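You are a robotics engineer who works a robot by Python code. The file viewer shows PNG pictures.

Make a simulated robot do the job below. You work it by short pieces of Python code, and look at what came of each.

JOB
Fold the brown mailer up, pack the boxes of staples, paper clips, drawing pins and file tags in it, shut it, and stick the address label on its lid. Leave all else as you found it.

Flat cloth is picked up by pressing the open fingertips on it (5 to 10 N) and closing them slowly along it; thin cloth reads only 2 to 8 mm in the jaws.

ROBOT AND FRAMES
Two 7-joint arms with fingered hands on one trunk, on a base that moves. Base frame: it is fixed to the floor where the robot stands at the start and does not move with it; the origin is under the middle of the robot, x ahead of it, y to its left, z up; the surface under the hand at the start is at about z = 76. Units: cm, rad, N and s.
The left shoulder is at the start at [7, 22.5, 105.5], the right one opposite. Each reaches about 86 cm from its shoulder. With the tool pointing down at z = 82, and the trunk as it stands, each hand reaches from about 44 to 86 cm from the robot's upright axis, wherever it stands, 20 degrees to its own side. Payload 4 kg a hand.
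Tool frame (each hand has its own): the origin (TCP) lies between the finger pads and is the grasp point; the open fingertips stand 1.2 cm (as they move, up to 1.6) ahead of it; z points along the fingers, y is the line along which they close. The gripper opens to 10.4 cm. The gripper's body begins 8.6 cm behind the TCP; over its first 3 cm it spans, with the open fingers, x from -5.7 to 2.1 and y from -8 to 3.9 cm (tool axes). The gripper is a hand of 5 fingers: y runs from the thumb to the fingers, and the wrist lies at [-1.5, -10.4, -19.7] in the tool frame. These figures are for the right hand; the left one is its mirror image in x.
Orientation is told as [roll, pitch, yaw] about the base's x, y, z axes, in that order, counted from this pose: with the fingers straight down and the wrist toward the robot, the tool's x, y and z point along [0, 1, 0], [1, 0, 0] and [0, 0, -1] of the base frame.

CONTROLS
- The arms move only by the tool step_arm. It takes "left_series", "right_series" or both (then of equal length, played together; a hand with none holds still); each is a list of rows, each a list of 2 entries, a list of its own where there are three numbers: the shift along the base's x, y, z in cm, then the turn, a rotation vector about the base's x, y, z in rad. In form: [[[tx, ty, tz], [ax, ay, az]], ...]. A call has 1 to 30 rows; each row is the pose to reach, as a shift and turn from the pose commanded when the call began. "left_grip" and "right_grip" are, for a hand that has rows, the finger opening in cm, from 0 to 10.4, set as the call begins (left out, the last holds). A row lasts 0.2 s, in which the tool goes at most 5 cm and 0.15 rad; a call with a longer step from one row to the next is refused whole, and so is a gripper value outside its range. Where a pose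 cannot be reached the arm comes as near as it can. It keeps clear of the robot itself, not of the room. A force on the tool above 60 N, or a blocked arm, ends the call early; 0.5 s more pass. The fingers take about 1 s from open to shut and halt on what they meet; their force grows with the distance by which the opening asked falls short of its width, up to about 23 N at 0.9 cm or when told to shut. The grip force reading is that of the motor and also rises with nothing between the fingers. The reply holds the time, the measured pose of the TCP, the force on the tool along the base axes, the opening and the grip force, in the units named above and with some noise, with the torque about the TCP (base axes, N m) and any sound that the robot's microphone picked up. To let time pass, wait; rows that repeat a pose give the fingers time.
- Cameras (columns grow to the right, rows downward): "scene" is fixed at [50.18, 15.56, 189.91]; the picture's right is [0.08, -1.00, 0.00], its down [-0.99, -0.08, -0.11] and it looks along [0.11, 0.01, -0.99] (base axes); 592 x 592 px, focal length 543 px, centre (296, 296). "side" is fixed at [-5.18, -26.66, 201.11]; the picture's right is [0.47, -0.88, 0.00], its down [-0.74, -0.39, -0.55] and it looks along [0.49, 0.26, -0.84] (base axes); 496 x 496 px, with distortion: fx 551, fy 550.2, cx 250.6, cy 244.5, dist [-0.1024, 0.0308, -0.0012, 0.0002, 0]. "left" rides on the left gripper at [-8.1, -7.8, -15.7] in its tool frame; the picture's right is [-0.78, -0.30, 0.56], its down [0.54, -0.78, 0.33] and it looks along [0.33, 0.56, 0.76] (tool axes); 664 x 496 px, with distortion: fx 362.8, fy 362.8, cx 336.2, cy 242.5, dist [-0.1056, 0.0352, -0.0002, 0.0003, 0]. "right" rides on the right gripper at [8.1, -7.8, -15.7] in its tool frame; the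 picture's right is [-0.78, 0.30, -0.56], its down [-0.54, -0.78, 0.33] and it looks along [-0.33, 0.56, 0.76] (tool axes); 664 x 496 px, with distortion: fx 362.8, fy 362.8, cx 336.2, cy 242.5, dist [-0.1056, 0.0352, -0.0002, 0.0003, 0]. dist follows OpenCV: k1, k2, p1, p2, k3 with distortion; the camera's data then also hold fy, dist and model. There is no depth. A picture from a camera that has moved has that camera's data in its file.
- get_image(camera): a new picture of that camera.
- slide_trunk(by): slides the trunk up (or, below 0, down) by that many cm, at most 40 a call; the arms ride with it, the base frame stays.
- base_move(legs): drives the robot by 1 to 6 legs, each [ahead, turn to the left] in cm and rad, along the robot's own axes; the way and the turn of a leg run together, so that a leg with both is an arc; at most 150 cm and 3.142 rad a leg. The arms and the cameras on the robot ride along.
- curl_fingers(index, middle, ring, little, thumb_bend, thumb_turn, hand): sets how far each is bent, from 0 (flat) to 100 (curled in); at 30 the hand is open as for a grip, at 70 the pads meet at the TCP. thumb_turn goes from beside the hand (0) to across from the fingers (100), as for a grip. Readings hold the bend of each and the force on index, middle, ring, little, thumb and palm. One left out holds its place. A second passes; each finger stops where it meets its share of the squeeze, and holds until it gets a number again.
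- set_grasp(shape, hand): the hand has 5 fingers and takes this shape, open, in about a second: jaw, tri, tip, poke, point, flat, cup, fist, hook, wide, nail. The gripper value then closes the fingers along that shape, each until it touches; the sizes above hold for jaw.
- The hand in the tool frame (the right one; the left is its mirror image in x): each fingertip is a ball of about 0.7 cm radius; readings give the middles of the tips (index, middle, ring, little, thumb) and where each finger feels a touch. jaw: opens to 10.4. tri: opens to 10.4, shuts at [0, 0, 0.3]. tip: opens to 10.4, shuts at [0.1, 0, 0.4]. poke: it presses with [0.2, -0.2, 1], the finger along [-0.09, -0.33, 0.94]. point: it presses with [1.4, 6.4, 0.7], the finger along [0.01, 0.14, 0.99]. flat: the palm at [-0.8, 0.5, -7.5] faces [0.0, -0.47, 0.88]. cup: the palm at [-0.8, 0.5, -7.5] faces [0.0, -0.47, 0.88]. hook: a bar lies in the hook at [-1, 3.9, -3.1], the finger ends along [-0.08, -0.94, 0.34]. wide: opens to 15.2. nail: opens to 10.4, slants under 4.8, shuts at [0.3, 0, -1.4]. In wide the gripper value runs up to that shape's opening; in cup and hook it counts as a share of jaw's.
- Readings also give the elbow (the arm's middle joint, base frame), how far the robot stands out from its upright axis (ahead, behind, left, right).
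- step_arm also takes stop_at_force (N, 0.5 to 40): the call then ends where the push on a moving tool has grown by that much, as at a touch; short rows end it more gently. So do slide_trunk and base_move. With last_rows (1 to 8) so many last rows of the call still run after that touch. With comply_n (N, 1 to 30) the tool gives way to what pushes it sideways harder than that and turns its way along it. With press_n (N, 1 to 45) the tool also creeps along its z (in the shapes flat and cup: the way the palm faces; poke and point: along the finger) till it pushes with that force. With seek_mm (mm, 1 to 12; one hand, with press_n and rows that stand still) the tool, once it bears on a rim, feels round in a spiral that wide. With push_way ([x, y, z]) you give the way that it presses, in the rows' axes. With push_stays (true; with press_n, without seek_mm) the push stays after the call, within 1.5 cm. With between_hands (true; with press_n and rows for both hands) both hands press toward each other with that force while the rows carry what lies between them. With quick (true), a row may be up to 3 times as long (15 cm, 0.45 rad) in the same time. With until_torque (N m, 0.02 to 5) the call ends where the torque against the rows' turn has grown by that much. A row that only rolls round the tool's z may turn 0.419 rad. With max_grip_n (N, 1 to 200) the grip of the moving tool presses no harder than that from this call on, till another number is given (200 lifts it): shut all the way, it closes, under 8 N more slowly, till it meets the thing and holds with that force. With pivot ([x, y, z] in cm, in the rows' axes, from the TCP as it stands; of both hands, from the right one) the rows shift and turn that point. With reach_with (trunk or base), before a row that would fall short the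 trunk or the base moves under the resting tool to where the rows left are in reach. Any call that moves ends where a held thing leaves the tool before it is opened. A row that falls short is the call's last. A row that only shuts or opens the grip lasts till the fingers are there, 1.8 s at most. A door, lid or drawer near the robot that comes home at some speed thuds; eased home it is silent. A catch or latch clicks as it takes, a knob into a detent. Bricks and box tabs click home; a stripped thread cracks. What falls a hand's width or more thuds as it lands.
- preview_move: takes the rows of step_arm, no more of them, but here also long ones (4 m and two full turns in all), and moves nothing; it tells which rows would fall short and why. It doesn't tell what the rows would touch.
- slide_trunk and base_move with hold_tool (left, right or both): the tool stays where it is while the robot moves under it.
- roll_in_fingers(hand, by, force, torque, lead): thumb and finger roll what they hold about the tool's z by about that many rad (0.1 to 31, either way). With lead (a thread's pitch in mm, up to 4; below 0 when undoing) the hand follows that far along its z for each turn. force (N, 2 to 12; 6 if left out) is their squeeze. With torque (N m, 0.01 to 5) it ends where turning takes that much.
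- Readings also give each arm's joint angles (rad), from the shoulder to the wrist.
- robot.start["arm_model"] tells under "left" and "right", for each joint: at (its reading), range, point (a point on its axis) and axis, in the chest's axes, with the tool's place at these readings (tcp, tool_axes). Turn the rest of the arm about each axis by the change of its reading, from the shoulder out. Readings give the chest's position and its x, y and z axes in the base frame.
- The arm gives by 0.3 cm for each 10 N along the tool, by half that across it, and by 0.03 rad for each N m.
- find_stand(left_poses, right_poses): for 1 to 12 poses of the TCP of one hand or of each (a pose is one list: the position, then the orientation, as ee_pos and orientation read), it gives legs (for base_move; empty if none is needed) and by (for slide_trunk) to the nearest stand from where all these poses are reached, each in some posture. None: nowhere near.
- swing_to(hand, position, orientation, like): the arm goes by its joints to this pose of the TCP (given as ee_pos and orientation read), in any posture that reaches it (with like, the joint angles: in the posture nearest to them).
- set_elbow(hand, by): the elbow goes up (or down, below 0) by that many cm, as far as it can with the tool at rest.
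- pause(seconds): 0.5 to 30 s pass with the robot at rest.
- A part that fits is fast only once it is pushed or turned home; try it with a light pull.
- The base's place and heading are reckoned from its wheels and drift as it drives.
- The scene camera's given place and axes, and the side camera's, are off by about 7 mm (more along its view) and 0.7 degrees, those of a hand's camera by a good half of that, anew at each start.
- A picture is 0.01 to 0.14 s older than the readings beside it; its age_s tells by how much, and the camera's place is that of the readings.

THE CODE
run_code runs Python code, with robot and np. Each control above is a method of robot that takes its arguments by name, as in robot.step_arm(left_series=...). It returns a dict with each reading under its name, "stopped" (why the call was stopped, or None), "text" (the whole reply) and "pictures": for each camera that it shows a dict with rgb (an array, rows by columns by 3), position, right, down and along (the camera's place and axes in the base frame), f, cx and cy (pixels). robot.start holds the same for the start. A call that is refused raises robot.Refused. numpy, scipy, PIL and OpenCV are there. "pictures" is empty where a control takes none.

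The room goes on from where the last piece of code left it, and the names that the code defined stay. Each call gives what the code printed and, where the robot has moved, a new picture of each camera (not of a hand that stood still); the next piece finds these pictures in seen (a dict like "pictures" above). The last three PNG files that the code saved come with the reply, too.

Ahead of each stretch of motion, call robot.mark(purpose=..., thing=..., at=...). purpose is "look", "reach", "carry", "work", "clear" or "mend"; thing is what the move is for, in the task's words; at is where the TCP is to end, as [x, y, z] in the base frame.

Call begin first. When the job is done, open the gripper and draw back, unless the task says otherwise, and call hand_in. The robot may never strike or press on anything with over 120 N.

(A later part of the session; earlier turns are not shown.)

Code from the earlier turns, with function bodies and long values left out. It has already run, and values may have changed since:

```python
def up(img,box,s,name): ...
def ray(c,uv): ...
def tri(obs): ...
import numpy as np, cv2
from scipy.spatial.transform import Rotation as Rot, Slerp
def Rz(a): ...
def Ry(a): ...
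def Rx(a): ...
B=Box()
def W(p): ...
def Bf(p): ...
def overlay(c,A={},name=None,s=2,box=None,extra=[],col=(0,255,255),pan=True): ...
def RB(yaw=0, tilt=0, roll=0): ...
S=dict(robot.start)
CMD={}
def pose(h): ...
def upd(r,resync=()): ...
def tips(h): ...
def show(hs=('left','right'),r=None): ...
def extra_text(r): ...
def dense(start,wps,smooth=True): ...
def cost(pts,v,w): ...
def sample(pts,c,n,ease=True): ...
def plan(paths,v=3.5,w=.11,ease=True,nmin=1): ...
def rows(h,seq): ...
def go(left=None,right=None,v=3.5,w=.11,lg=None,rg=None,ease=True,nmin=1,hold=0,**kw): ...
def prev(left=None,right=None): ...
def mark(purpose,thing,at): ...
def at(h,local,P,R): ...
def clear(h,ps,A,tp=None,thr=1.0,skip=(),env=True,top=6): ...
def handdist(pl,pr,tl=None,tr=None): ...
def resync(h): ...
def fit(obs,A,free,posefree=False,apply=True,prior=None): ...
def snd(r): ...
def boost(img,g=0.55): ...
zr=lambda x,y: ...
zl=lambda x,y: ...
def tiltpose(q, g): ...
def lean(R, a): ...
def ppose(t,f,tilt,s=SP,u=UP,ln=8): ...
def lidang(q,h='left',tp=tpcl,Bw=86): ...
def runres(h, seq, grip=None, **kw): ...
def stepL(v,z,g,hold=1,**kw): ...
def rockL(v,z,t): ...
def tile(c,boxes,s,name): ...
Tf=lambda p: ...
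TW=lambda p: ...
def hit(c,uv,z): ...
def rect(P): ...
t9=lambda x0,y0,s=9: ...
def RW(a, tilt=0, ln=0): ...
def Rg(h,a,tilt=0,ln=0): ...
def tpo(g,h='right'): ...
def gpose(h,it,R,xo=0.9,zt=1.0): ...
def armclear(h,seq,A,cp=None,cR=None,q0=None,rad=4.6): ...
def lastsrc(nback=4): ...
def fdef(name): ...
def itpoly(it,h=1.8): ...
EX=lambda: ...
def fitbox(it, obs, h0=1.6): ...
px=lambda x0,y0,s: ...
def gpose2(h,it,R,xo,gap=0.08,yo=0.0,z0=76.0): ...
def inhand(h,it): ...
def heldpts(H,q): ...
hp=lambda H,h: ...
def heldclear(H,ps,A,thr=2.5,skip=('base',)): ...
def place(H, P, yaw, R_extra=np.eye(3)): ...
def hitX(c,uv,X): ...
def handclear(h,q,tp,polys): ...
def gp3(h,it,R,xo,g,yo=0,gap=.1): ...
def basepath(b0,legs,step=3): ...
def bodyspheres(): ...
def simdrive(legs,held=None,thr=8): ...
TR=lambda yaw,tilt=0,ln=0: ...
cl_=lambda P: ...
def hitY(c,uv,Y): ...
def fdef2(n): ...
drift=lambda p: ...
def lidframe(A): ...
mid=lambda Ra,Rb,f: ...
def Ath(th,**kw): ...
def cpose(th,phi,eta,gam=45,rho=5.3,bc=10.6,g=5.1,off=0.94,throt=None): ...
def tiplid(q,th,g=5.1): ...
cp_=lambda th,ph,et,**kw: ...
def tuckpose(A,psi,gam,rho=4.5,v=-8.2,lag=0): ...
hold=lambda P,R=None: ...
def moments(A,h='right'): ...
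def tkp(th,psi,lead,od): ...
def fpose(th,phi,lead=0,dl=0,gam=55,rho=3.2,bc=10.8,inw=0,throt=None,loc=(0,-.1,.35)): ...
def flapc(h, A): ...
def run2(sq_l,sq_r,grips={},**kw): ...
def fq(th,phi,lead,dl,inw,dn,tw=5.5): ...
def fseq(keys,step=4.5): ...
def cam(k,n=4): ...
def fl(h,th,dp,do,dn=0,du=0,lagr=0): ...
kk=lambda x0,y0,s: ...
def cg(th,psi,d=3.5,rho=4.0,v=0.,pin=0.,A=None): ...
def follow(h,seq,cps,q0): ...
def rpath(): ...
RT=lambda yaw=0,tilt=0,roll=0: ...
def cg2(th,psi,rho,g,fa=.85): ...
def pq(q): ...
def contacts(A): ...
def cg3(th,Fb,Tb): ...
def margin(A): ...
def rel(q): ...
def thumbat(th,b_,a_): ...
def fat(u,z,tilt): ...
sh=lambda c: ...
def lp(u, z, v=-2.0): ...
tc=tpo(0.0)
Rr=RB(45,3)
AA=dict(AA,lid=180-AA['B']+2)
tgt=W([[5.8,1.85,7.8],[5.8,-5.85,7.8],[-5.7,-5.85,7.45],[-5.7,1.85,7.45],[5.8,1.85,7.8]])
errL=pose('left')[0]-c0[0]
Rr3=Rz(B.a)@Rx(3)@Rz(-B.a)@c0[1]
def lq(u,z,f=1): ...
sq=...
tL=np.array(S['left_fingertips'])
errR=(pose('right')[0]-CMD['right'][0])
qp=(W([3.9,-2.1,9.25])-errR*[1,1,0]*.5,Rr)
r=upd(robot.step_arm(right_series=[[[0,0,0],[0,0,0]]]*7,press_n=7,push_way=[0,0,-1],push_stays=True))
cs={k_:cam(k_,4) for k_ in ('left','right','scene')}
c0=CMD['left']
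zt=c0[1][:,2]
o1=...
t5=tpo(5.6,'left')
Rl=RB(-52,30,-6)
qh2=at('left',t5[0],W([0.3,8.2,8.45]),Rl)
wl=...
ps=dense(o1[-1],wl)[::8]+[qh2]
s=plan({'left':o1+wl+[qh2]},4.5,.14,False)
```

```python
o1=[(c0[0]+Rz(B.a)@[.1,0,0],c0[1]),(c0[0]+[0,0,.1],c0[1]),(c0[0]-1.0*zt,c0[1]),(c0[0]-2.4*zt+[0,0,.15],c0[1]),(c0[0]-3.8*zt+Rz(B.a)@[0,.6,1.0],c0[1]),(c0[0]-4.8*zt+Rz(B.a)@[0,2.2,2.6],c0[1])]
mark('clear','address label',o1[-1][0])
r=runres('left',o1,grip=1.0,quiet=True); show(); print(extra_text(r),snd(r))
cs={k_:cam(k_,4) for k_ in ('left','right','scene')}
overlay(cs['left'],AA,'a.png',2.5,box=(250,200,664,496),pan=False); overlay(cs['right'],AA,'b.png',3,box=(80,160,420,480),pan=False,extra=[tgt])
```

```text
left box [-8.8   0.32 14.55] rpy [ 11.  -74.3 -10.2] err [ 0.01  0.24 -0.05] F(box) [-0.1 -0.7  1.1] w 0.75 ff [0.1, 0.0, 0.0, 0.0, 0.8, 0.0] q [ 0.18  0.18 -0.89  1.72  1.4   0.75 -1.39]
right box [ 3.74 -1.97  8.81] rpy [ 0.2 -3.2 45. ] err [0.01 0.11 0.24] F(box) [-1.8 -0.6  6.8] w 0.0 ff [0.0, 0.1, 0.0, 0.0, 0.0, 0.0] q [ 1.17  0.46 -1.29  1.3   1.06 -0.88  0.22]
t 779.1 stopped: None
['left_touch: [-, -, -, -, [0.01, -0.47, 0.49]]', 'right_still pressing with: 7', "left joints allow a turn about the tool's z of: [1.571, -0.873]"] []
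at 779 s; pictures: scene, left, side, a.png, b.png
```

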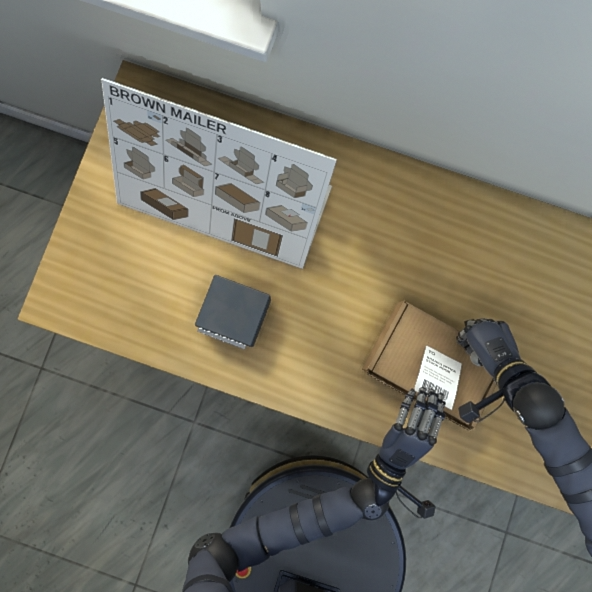

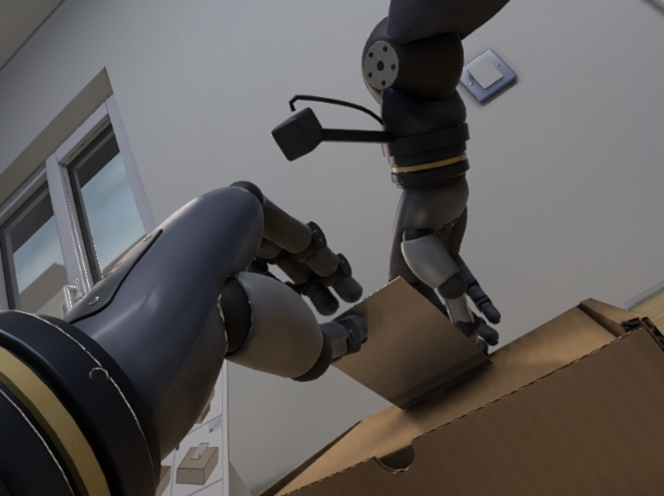

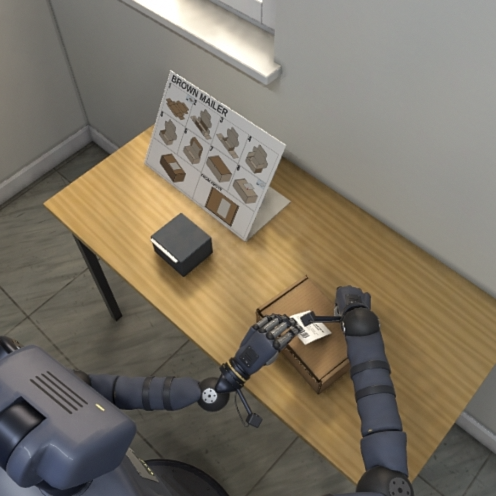

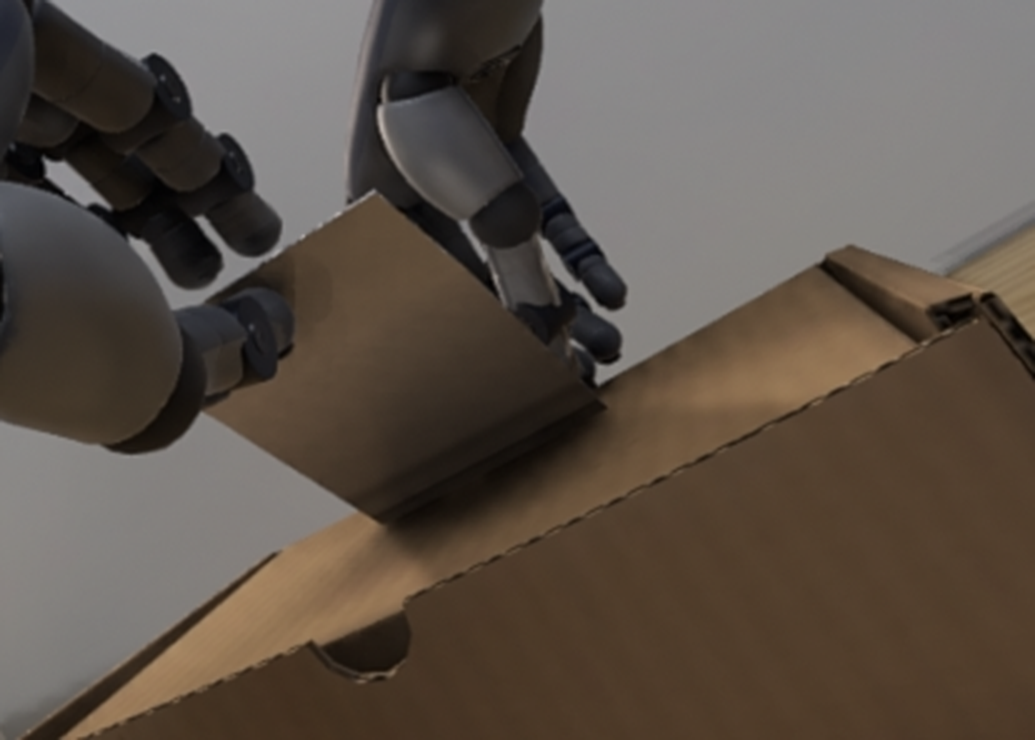

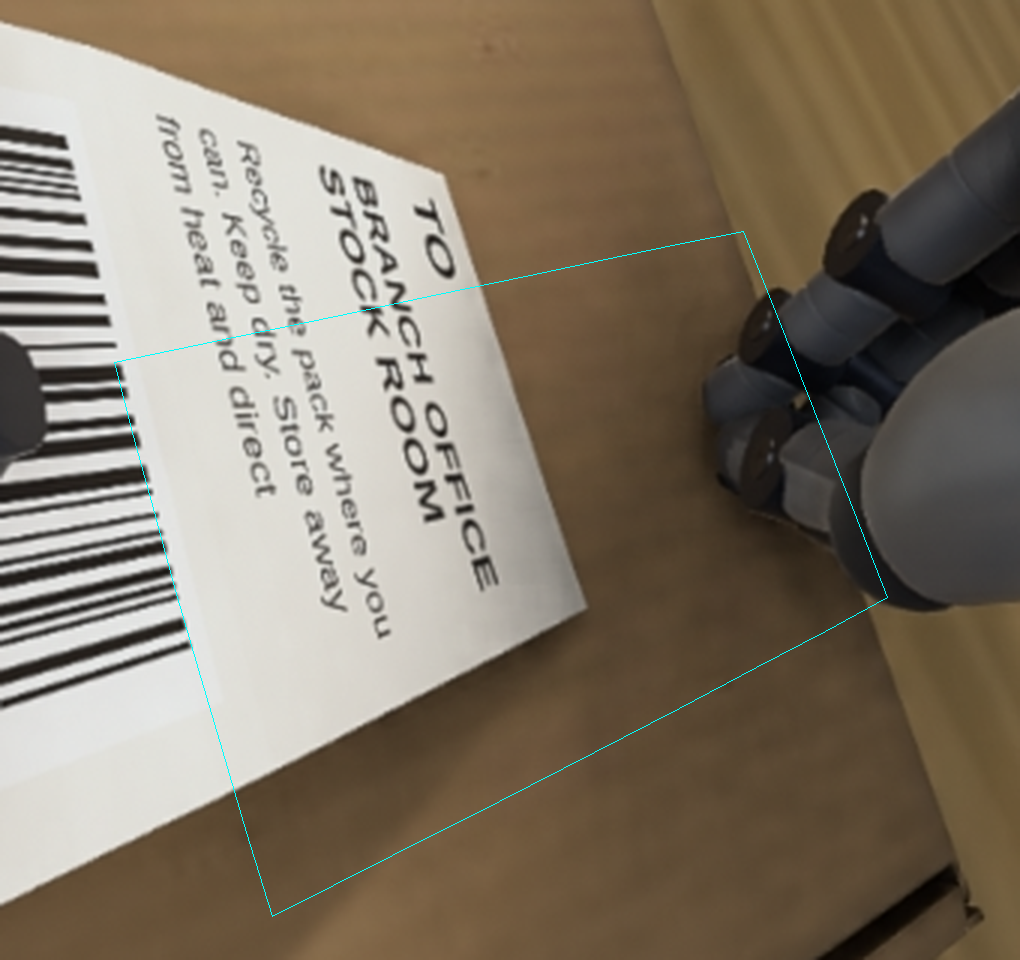

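```python
up(boost(cs['right']['rgb'],.8),(0,40,480,496),2.2,'a.png'); up(boost(cs['scene']['rgb'],.8),(350,285,520,440),6,'b.png'); up(boost(cs['left']['rgb'],.6),(310,260,510,430),5,'c.png')
print(S['left_fingertips'],S['left_bend'])
```

```text
[[-0.6, 0.99, 0.47], [1.08, 1.01, 0.27], [2.72, 0.76, 0.01], [4.34, 0.63, -1.2], [-0.01, -1.24, 0.34]] [68.0, 68.0, 70.0, 70.0, 67.0, 100.0]
at 779 s; pictures: a.png, b.png, c.png
```

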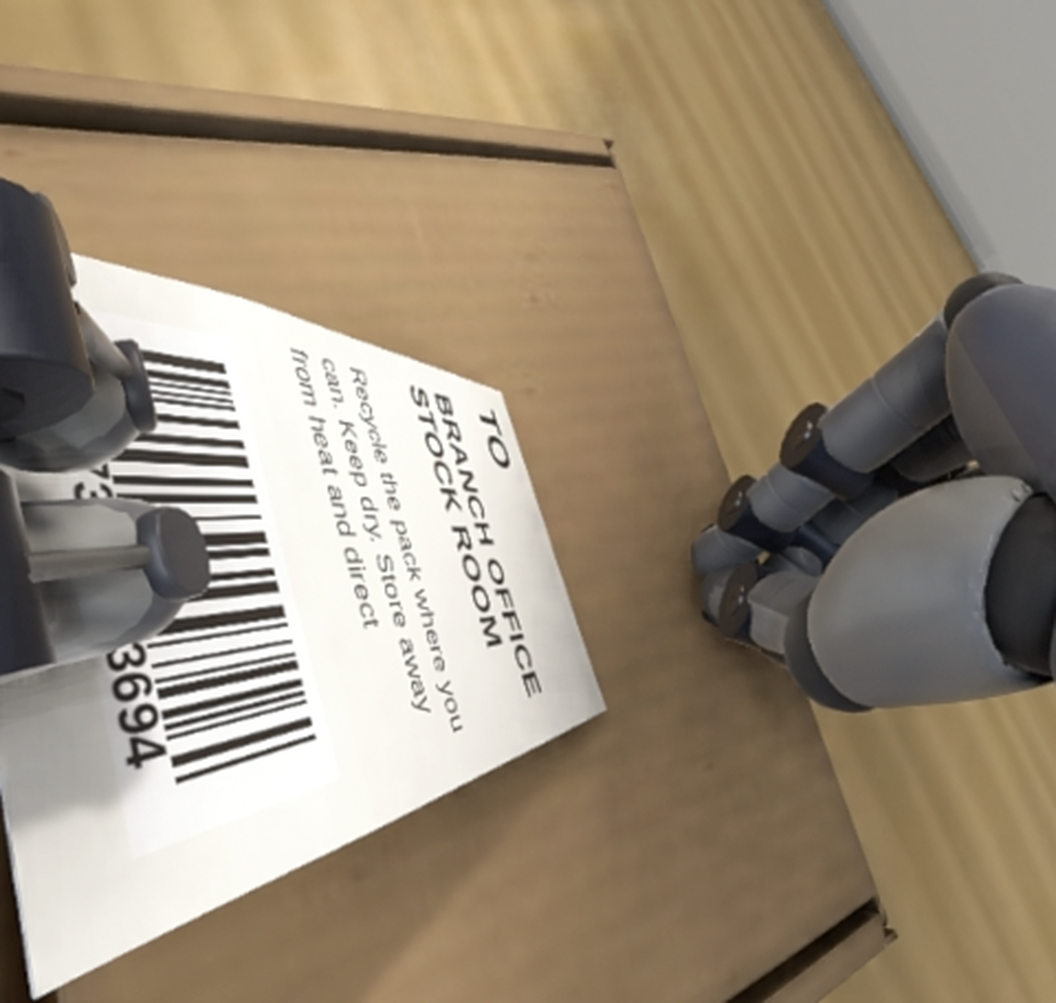

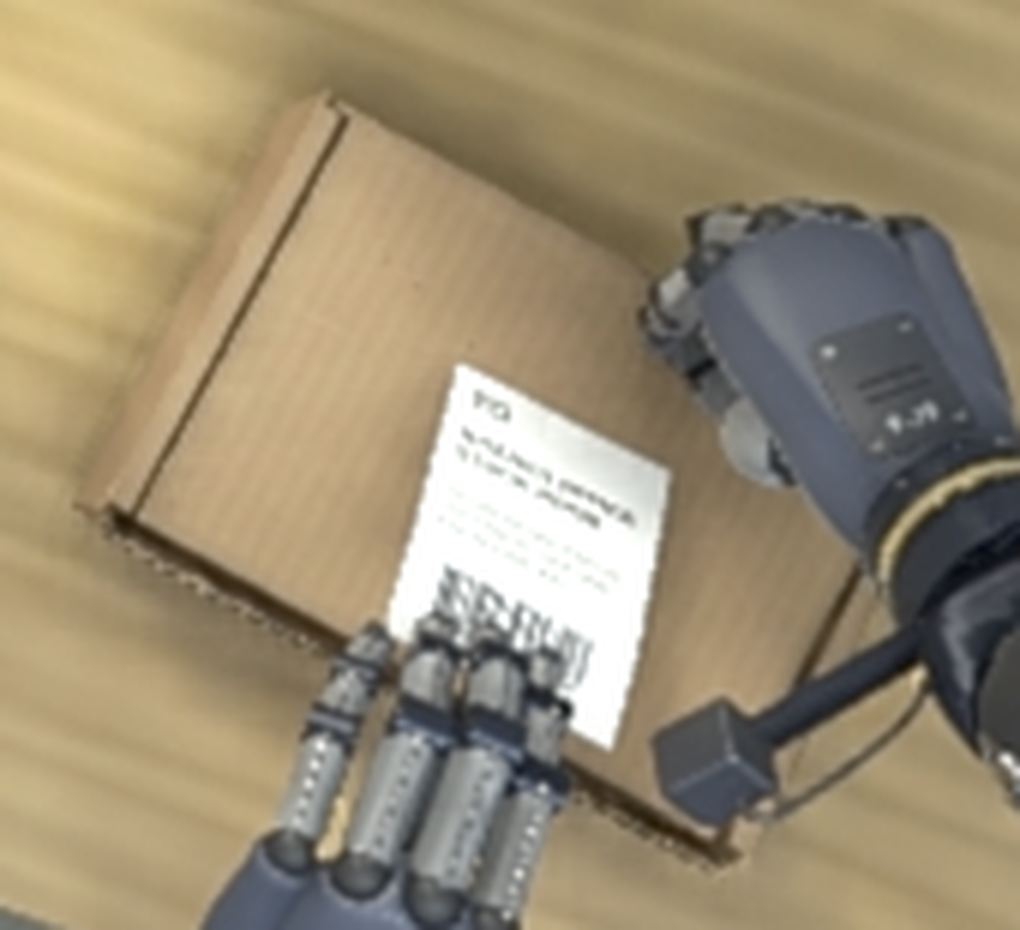

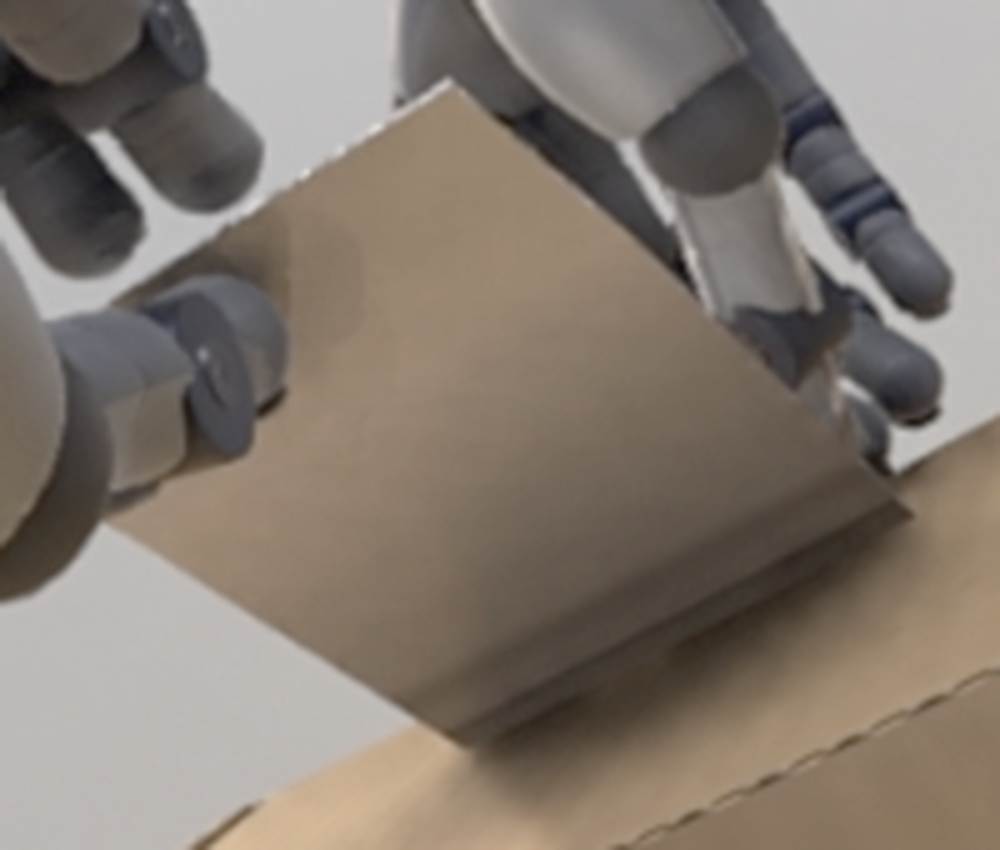

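```python
r_=kk(0,40,2.2); s_=kk(350,285,6); l_=kk(310,260,5); l2=kk(250,200,2.5); cl,cr,sc=cs['left'],cs['right'],cs['scene']
obs=[(cr,r_(614,166),'lid',1),(cr,r_(608,142),'L',2),(cr,r_(200,84),'L',(2,3)),(cr,r_(300,146),'lid',(1,2)),(cr,r_(872,900),'lid',0),(cr,r_(896,935),'R',2),(cr,r_(680,345),'lid',(0,1)),(cr,r_(730,998),'lid',(3,0)),
     (cl,l2(850,246),'R',2),(cl,l2(700,464),'F',(2,3)),(cl,l2(150,707),'F',(2,3)),(cl,l2(982,316),'F',3),(cl,l2(990,294),'R',3)]
A16=fit(obs,AA,['F','B'],posefree=True); AA=dict(A16,lid=180-A16['B']+2); print(B.a,Tf(B.o))
obs2=[(sc,s_(348,118),'lid',1),(sc,s_(138,517),'lid',2),(sc,s_(76,503),'L',0),(sc,s_(326,92),'L',2),(sc,s_(722,866),'F',3),(sc,s_(270,632),'F',(2,3)),(sc,s_(600,252),'lid',(0,1))]
fit(obs2,AA,['F'],posefree=True,apply=False); C={}
for nm,ob_ in (('FL',[(cl,l_(465,748)),(cr,r_(501,391))]),('FR',[(cl,l_(914,516)),(cr,r_(606,709))]),('NR',[(cl,l_(450,80)),(cr,r_(34,1000))])):
    X,e=tri([(c,np.array(uv)) for c,uv in ob_]); C[nm]=Bf(X); print(nm,np.round(Bf(X),2),e)
e=C['FL']-C['FR']; print('far edge yaw',np.degrees(np.arctan2(-e[0],e[1])),'roll',np.degrees(np.arctan2(e[2],e[1]))); e=C['FR']-C['NR']; print('side yaw',np.degrees(np.arctan2(e[1],e[0])))
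print('thumb',np.round(Bf(tips('left')[4]),2),'R tips',np.round([Bf(x) for x in tips('right')],1).tolist()); show()
n=np.cross(C['FR']-C['NR'],[0,0,1.]); n/=np.linalg.norm(n); cp=Bf(cl['position'])
for uv in((450,80),(520,138),(600,205),(680,277),(760,358),(840,440),(914,516)):
    d=ray(cl,np.array(l_(*uv)))@Rz(B.a); print(np.round(cp+d*((C['NR']-cp)@n)/(d@n),2))
```

```text
{'F': 80.9, 'B': 89.8} pose [-2.3   0.38 -2.4 ] res(mm) [ 1.1  1.5 -0.5 -0.5  1.4  1.9 -0.1 -2.3 -2.1  0.3  0.4  2.   0.2 -1.4
  0.5 -0.4  0.   0.2 -1.  -0.8]
-25.343184752243296 [4.77828286e+01 1.40362434e-02 7.62800000e+01]
{'F': 85.1} pose [0.01 0.54 0.92] res(mm) [ 0.5 -0.9  0.7 -1.9 -2.   1.1 -2.5  2.4  0.2  2.8  1.  -0.6]
FL [2.2  3.78 7.5 ] [array([ 0.4, -0.2]), array([-0.4, -0.5])]
FR [ 2.4  -3.92  7.52] [array([ 1.3, -1.1]), array([-1.3, -2. ])]
NR [-6.94 -4.31 14.32] [array([ 1.6, -1.2]), array([-2.6, -4.8])]
far edge yaw 1.532151313647033 roll -0.16094020292297492
side yaw 2.3514754134938607
thumb [-6.5  -0.28 13.27] R tips [[6.0, -1.4, 8.5], [7.1, -2.6, 8.6], [8.4, -3.7, 8.8], [9.7, -4.6, 10.0], [5.8, -2.4, 8.6]]
left box [-6.5  -0.33 14.55] rpy [ 11.  -74.3  -7.8] err [ 0.    0.24 -0.05] F(box) [-0.1 -0.7  1.1] w 0.75 ff [0.1, 0.0, 0.0, 0.0, 0.8, 0.0] q [ 0.18  0.18 -0.89  1.72  1.4   0.75 -1.39]
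right box [ 6.13 -2.1   8.81] rpy [ 0.2 -3.2 47.4] err [0.01 0.11 0.24] F(box) [-1.8 -0.6  6.8] w 0.0 ff [0.0, 0.1, 0.0, 0.0, 0.0, 0.0] q [ 1.17  0.46 -1.29  1.3   1.06 -0.88  0.22]
t 779.1 stopped: None
[-7.35 -4.32 14.24]
[-6.13 -4.27 13.56]
[-4.59 -4.21 12.69]
[-3.   -4.14 11.65]
[-1.52 -4.08 10.4 ]
[ 0.08 -4.02  9.01]
[ 1.71 -3.95  7.59]
at 779 s; pictures: none, as the robot has not moved
```

```python
B.a+=.4; AA['F']=84.5
resync('right'); r0=CMD['right']; c0=CMD['left']
Rr=RB(45,3); Rq=Rz(-1.6)@c0[1]; errL=pose('left')[0]-c0[0]
qh=(W([-3.0,-1.9,15.3])-errL*[1,1,0],Rq)
dl=dense(c0,[(c0[0]+[0,0,.8],c0[1]),qh]); sl=[c0,c0,c0]+sample(dl,cost(dl,1,.1),6,True)
dr=dense(r0,[(r0[0]+[0,0,2],r0[1]),(W([7.5,-4,14.5]),Rr)]); sr=sample(dr,cost(dr,1,.1),6,True); sr=sr+[sr[-1]]*3
print([handdist(a_,b_,tpo(0,'left'),tc)[0] for a_,b_ in zip(sl,sr)])
mark('mend','address label (lay it on the lid again)',qh[0])
r=run2(sl,sr,{'left':0},max_grip_n=7); CMD['right']=pose('right'); show(); print(extra_text(r))
cs={k_:cam(k_,5) for k_ in ('left','right','scene')}
tgt=W([[5.8,1.85,7.8],[5.8,-5.85,7.8],[-5.7,-5.85,7.45],[-5.7,1.85,7.45],[5.8,1.85,7.8]])
overlay(cs['left'],AA,'a.png',2.5,box=(250,200,664,496),extra=[tgt]); overlay(cs['right'],AA,'b.png',2.4,box=(0,100,400,496),extra=[tgt])
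```

```text
[5.3, 6.2, 7.4, 8.0, 8.7, 8.8, 8.0, 7.2, 6.7]
left box [-3.06 -2.05 15.01] rpy [ 11.1 -74.3  -9.6] err [-0.06  0.09 -0.29] F(box) [-0.4 -0.3 -0.1] w 0.25 ff [3.0, 1.2, 0.0, 0.1, 3.2, 0.1] q [ 0.26  0.12 -0.88  1.61  1.41  0.71 -1.36]
right box [ 7.45 -4.21 14.12] rpy [ 0.2 -2.5 45.1] err [0. 0. 0.] F(box) [-0.1  0.5 -0.8] w 0.0 ff [0.0, 0.0, 0.1, 0.0, 0.0, 0.1] q [ 1.24  0.5  -1.24  1.33  1.12 -0.98  0.22]
t 781.9 stopped: None
['left_touch: [[-0.4, -0.1, 0.24], [1.18, -0.01, 0.22], -, -, [0.06, -0.1, 0.36]]', "left joints allow a turn about the tool's z of: [1.571, -0.698]", "right joints allow a turn about the tool's z of: [2.094, -1.047]"]
at 782 s; pictures: scene, right, left, side, a.png, b.png
```

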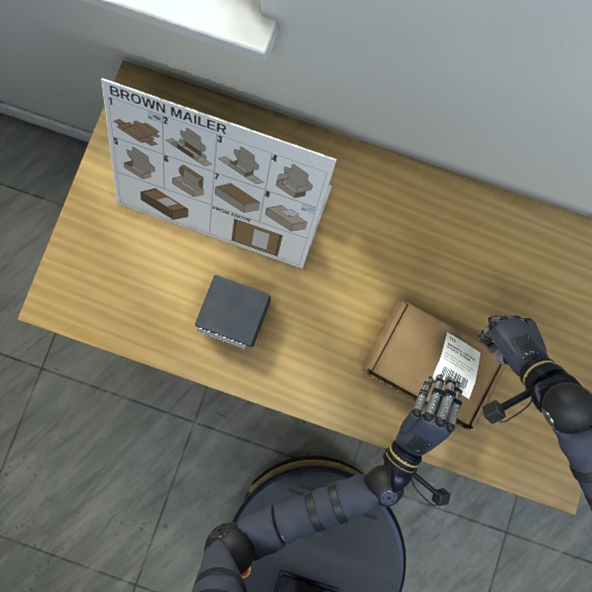

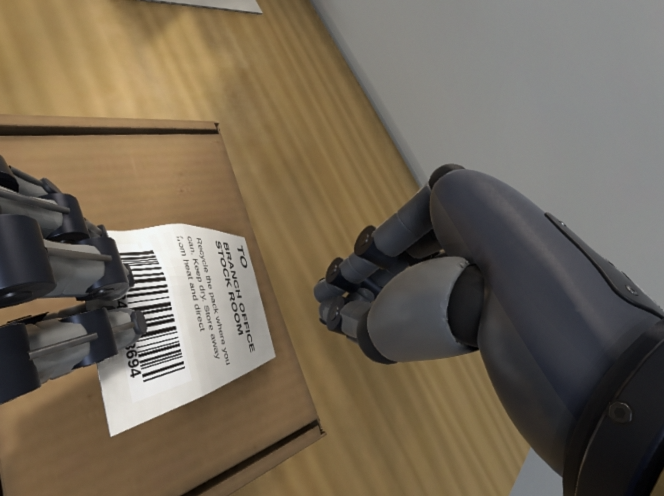

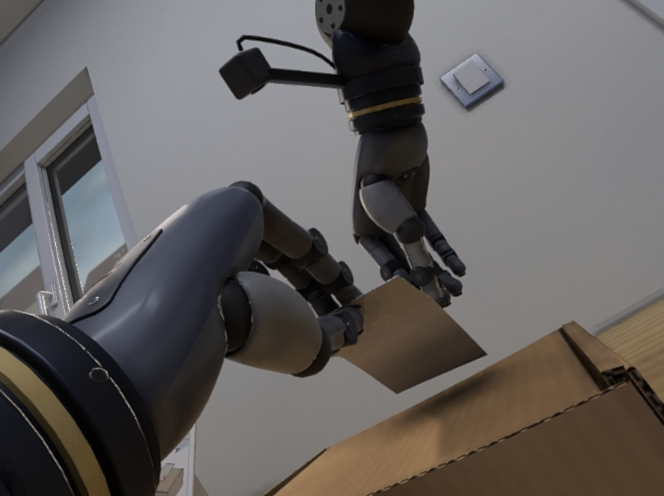

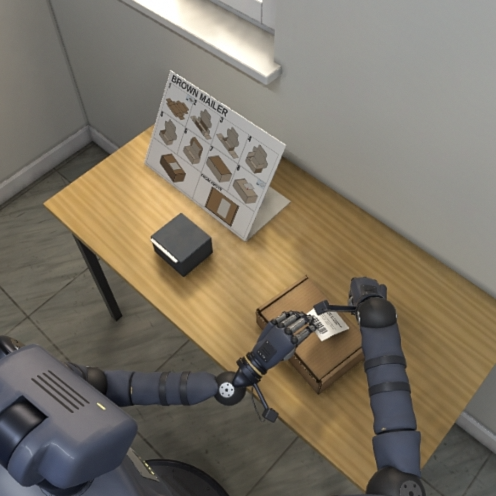

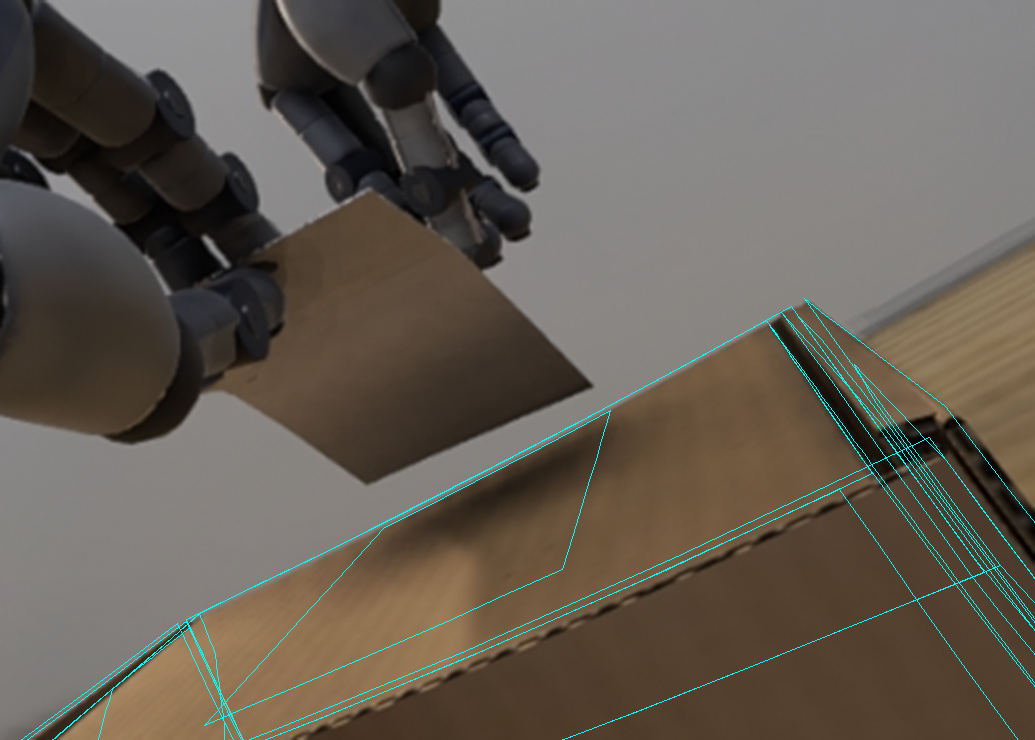

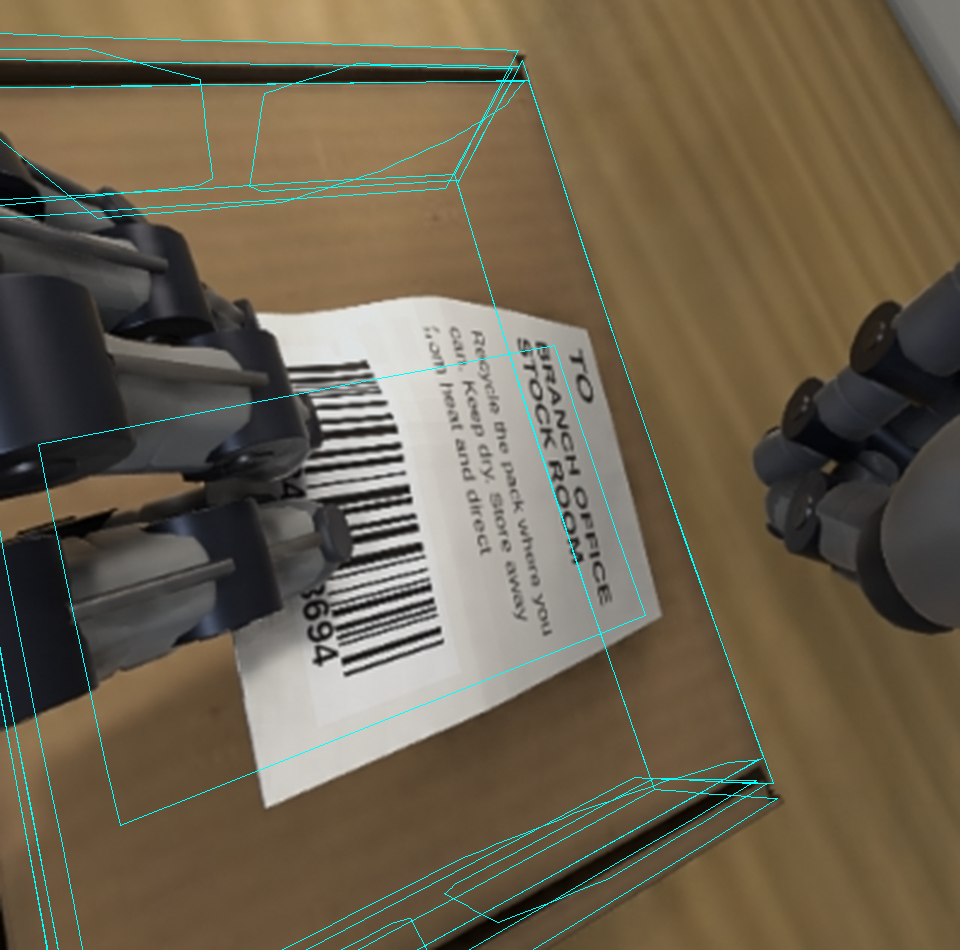

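```python
l_=kk(250,200,2.5); r_=kk(0,100,2.4); cl,cr=cs['left'],cs['right']; C={}
for nm,ob_ in (('FL',[(cl,l_(368,484)),(cr,r_(586,329))]),('FR',[(cl,l_(594,386)),(cr,r_(661,615))]),('NR',[(cl,l_(369,190)),(cr,r_(265,807))])):
    X,e=tri([(c,np.array(uv)) for c,uv in ob_]); C[nm]=Bf(X); print(nm,np.round(Bf(X),2),e)
e=C['FL']-C['FR']; print('far edge yaw',np.degrees(np.arctan2(-e[0],e[1])),'roll',np.degrees(np.arctan2(e[2],e[1]))); e=C['FR']-C['NR']; print('side yaw',np.degrees(np.arctan2(e[1],e[0])))
print('thumb',np.round(Bf(tips('left')[4]),2),'TCP',np.round(Bf(pose('left')[0]),2))
n=np.cross(C['FR']-C['NR'],[0,0,1.]); n/=np.linalg.norm(n); cp=Bf(cl['position'])
for uv in((369,190),(400,211),(436,233),(480,268),(520,310),(560,351),(594,386)):
    d=ray(cl,np.array(l_(*uv)))@Rz(B.a); print(np.round(cp+d*((C['NR']-cp)@n)/(d@n),2))
# reach of the tipped-down left hand
t2=tpo(1.6,'left'); tip=lambda u,z,tilt,v=-2.0:at('left',t2[4],W([u,v,z]),RB(0,tilt))
sq=[tip(-4.3,9.4,75),tip(-4.2,9.2,55),tip(-4.2,8.9,35),tip(-7,9.3,32),tip(-10,12,32)]
prev(left=sq); ps=dense(sq[0],sq[1:])[::15]; clear('left',ps,AA,t2,thr=1.)
for yaw,tilt,roll in((45,3,0),(70,8,0),(90,10,0)):
    q=(W([4.0,-2.2,8.8]),RB(yaw,tilt,roll)); print(yaw,min(handdist(p_,q,t2,tc) for p_ in ps))
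```

```text
FL [6.21 1.75 9.1 ] [array([ 0.1, -0.1]), array([-0.1, -0.2])]
FR [ 5.84 -5.89  8.58] [array([ 0.7, -0.6]), array([-0.6, -0.9])]
NR [-3.74 -5.93 14.74] [array([ 1.2, -0.9]), array([-1.3, -2. ])]
far edge yaw -2.7321381938254783 roll 3.9047944923532776
side yaw 0.22204527026952783
thumb [-3.09 -2.01 14.22] TCP [-3.06 -2.05 15.01]
[-4.04 -5.93 14.68]
[-2.79 -5.92 14.2 ]
[-1.04 -5.91 13.63]
[ 0.98 -5.91 12.6 ]
[ 2.38 -5.9  11.3 ]
[ 3.98 -5.9   9.91]
[ 5.47 -5.89  8.6 ]
preview: every row is in reach
left fingertips at the last pose, as now bent (base frame): [[40.7, -13.2, 89.3], [41.5, -11.7, 89.4], [41.8, -10.1, 89.3], [41.9, -8.5, 90.5], [40.0, -12.2, 88.8]]
left [(-0.1, 'thumb', 'F', '@0'), (0.1, 'thenar', 'F', '@0'), (0.4, 'thumb', 'lid', '@0'), (0.4, 'thumb', 'tk', '@0'), (0.4, 'thumbtip', 'lid', '@0'), (0.5, 'thumbtip', 'tk', '@0')]
45 (0.5, 'palm', 'camera')
70 (3.2, 'index', 'thenar')
90 (3.3, 'middle', 'index')
at 782 s; pictures: scene, side
```

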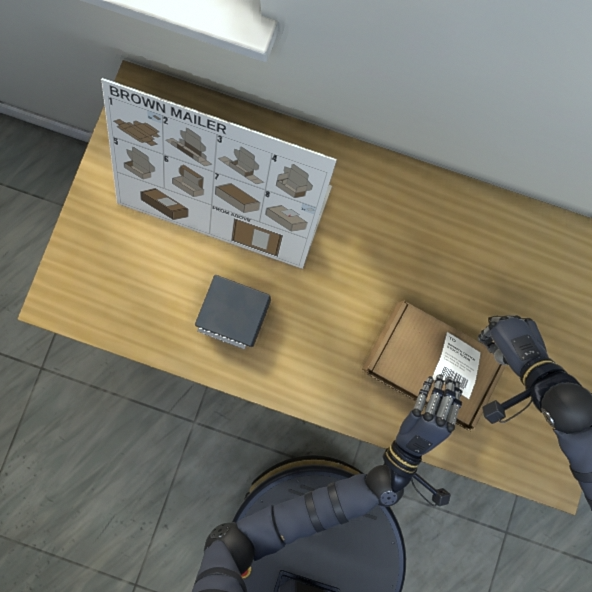

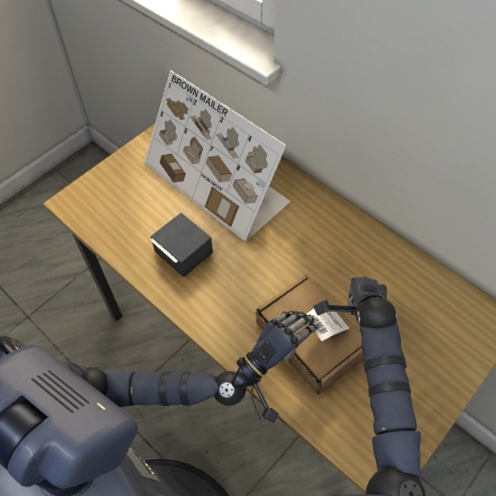

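```python
c0=CMD['left']; errL=(pose('left')[0]-c0[0]); ax=Rz(B.a)@np.array([.94,0,-.342])
Rr3=Rz(1.2)@Rot.from_rotvec(np.radians(-3.5)*ax).as_matrix()@c0[1]
def lq(u,z,f=1): return (W([u,-2.0,z])-errL*[1,1,.5],mid(c0[1],Rr3,f))
sl=[lq(-3.2,14.5,.6),lq(-3.25,13.9),lq(-3.6,13.2),lq(-3.95,12.4),lq(-4.25,11.6),lq(-4.42,11.0),lq(-4.48,10.6),lq(-4.48,10.5)]
Rr=RB(75,3); r0=CMD['right']; dr=dense(r0,[(W([4.3,-2.6,12]),Rr)]); sr=sample(dr,cost(dr,1,.1),7,False)+[(W([4.0,-2.3,10.8]),Rr),(W([3.85,-2.15,9.8]),Rr),(W([3.8,-2.1,9.2]),Rr)]
sl=sl+[sl[-1]]*2; print([handdist(a_,b_,tpo(0,'left'),tc)[0] for a_,b_ in zip(sl,sr)])
rr=robot.preview_move(left_series=rows('left',sl),right_series=rows('right',sr)); print(rr['text'][:120])
if 'every row' in rr['text']:
    mark('mend','address label (lay it on the lid again)',sl[-1][0])
    r=run2(sl,sr); show()
    cs={k_:cam(k_,3) for k_ in ('left','right','scene')}
    overlay(cs['right'],AA,'a.png',2.4,box=(30,100,430,496),pan=False,extra=[tgt])
```

```text
[6.6, 6.6, 6.6, 6.7, 6.7, 6.6, 6.4, 5.8, 5.6, 5.5]
every row is in reach
left fingertips at the last pose, as now bent (base frame): [[44.5, -15.1, 87.2], [45.2, -13.5, 87
left box [-4.44 -2.06 10.53] rpy [ -0.3 -74.6   3.7] err [-0.01  0.03 -0.11] F(box) [ 1.  -0.1  0.5] w 0.25 ff [2.9, 1.0, 0.0, 0.1, 3.2, 0.0] q [ 0.24  0.11 -0.95  1.5   1.3   0.86 -1.19]
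right box [ 3.83 -2.03  9.25] rpy [-0.1 -2.9 75. ] err [0.03 0.07 0.05] F(box) [ 0.1 -0.4 -0.3] w 0.0 ff [0.0, 0.0, 0.0, 0.0, 0.0, 0.0] q [ 1.16  0.44 -1.21  1.2   1.49 -0.96 -0.53]
t 784.4 stopped: None
at 784 s; pictures: scene, right, left, side, a.png
```

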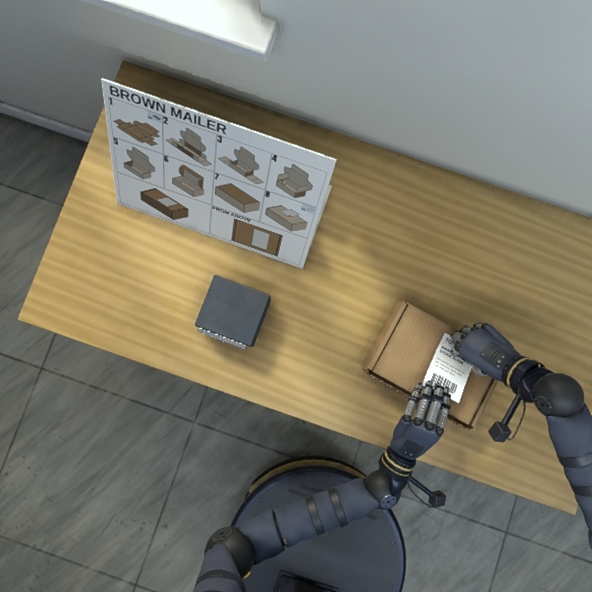

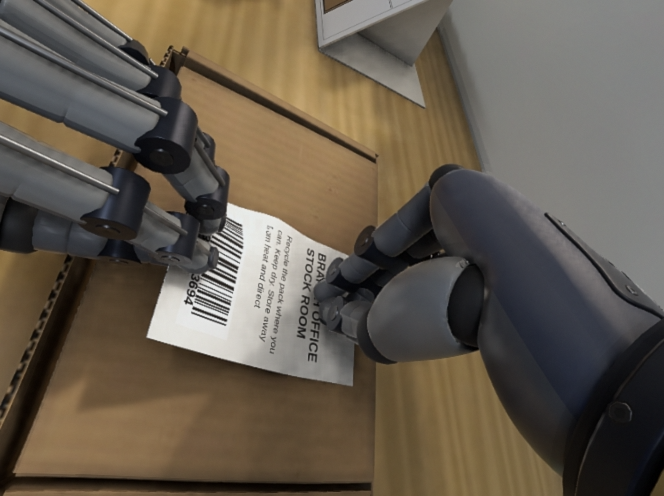

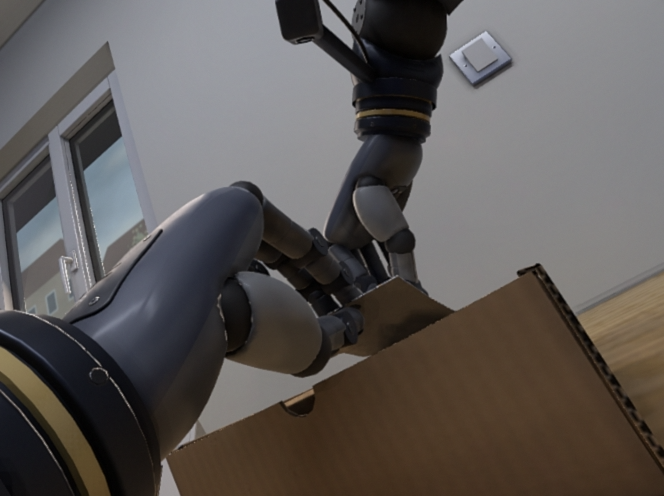

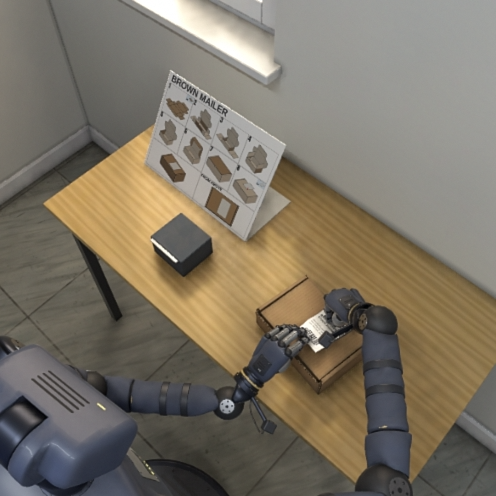

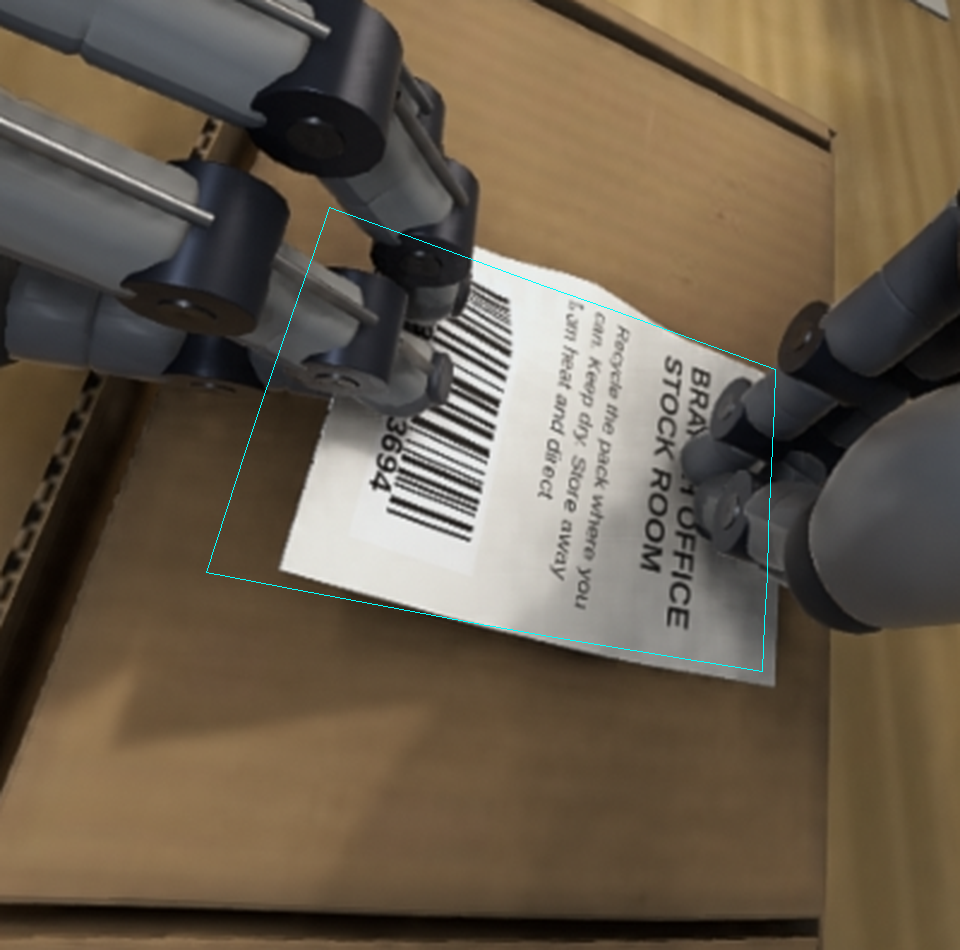

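```python
mark('work','address label (press its far end on)',W([3.8,-2.1,8.7]))
r=upd(robot.step_arm(right_series=[[[0,0,0],[0,0,0]]]*7,press_n=15,push_way=[0,0,-1],push_stays=True)); resync('right'); show(); print(snd(r))
c0=CMD['left']; errL=pose('left')[0]-c0[0]; t2=tpo(1.7,'left'); vT=Bf(tips('left')[4])[1]; Rl0=c0[1]
def tip(u,z,d): return at('left',t2[4],W([u,vT,z])-errL,Rz(B.a)@Ry(d)@Rz(-B.a)@Rl0)
sq=[tip(-4.55,9.15,6),tip(-4.42,9.15,14),tip(-4.3,9.15,22),tip(-4.2,9.1,30),tip(-4.12,9.05,37),tip(-4.1,9.0,41)]
print(pq(sq[0]),pq(sq[-1]))
mark('clear','address label (peel the thumb off)',sq[-1][0])
r=runres('left',sq,grip=1.7,quiet=True); show(); print(extra_text(r),snd(r),np.round(Bf(tips('left')[4]),2))
cs={k_:cam(k_,3) for k_ in ('left','right','scene')}
overlay(cs['right'],AA,'a.png',2.4,box=(30,100,430,496),pan=False,extra=[tgt]); up(boost(cs['left']['rgb'],.6),(270,200,600,450),3,'b.png')
```

```text
left box [-4.61 -2.13 10.48] rpy [ -0.3 -74.8   3.6] err [-0.19 -0.04 -0.16] F(box) [ 1.9  0.9 -0.8] w 0.26 ff [2.5, 0.7, 0.0, 0.0, 3.2, 0.1] q [ 0.24  0.11 -0.95  1.49  1.3   0.86 -1.19]
right box [ 3.68 -2.07  8.81] rpy [-0.4 -3.4 75. ] err [-0.02 -0.06  0.46] F(box) [-0.9 -3.2 15.2] w 0.0 ff [0.0, 0.0, 0.1, 0.0, 19.3, 0.0] q [ 1.15  0.44 -1.2   1.19  1.49 -0.96 -0.54]
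t 786.0 stopped: None
[]
(array([-4.05, -2.05, 11.02]), -68.8) (array([-2.68, -2.05, 10.38]), -33.8)
left box [-2.91 -2.03 10.4 ] rpy [  2.3 -33.6   1.3] err [-0.23  0.01  0.02] F(box) [-2.1  0.2  0.9] w 1.9 ff [0.8, 1.6, 0.0, 0.0, 0.8, 0.1] q [ 0.37  0.02 -0.8   1.76  2.62  1.06 -2.38]
right box [ 3.66 -2.08  8.8 ] rpy [-0.5 -3.4 74.8] err [-0.04 -0.07  0.45] F(box) [ 0.6 -3.  13.7] w 0.0 ff [0.0, 0.1, 0.0, 0.0, 18.2, 0.1] q [ 1.15  0.44 -1.21  1.18  1.49 -0.95 -0.55]
t 787.7 stopped: None
['left_touch: [[-0.98, 1.64, 1.18], [0.72, 1.3, 1.16], -, -, [0.08, -1.58, -0.2]]', 'right_still pressing with: 15', 'right_touch: [-, -, -, -, [0.24, -0.37, 0.91]]', "left joints allow a turn about the tool's z of: [0.175, -0.175]"] [] [-4.52 -2.12  8.93]
at 788 s; pictures: scene, right, left, side, a.png, b.png
```

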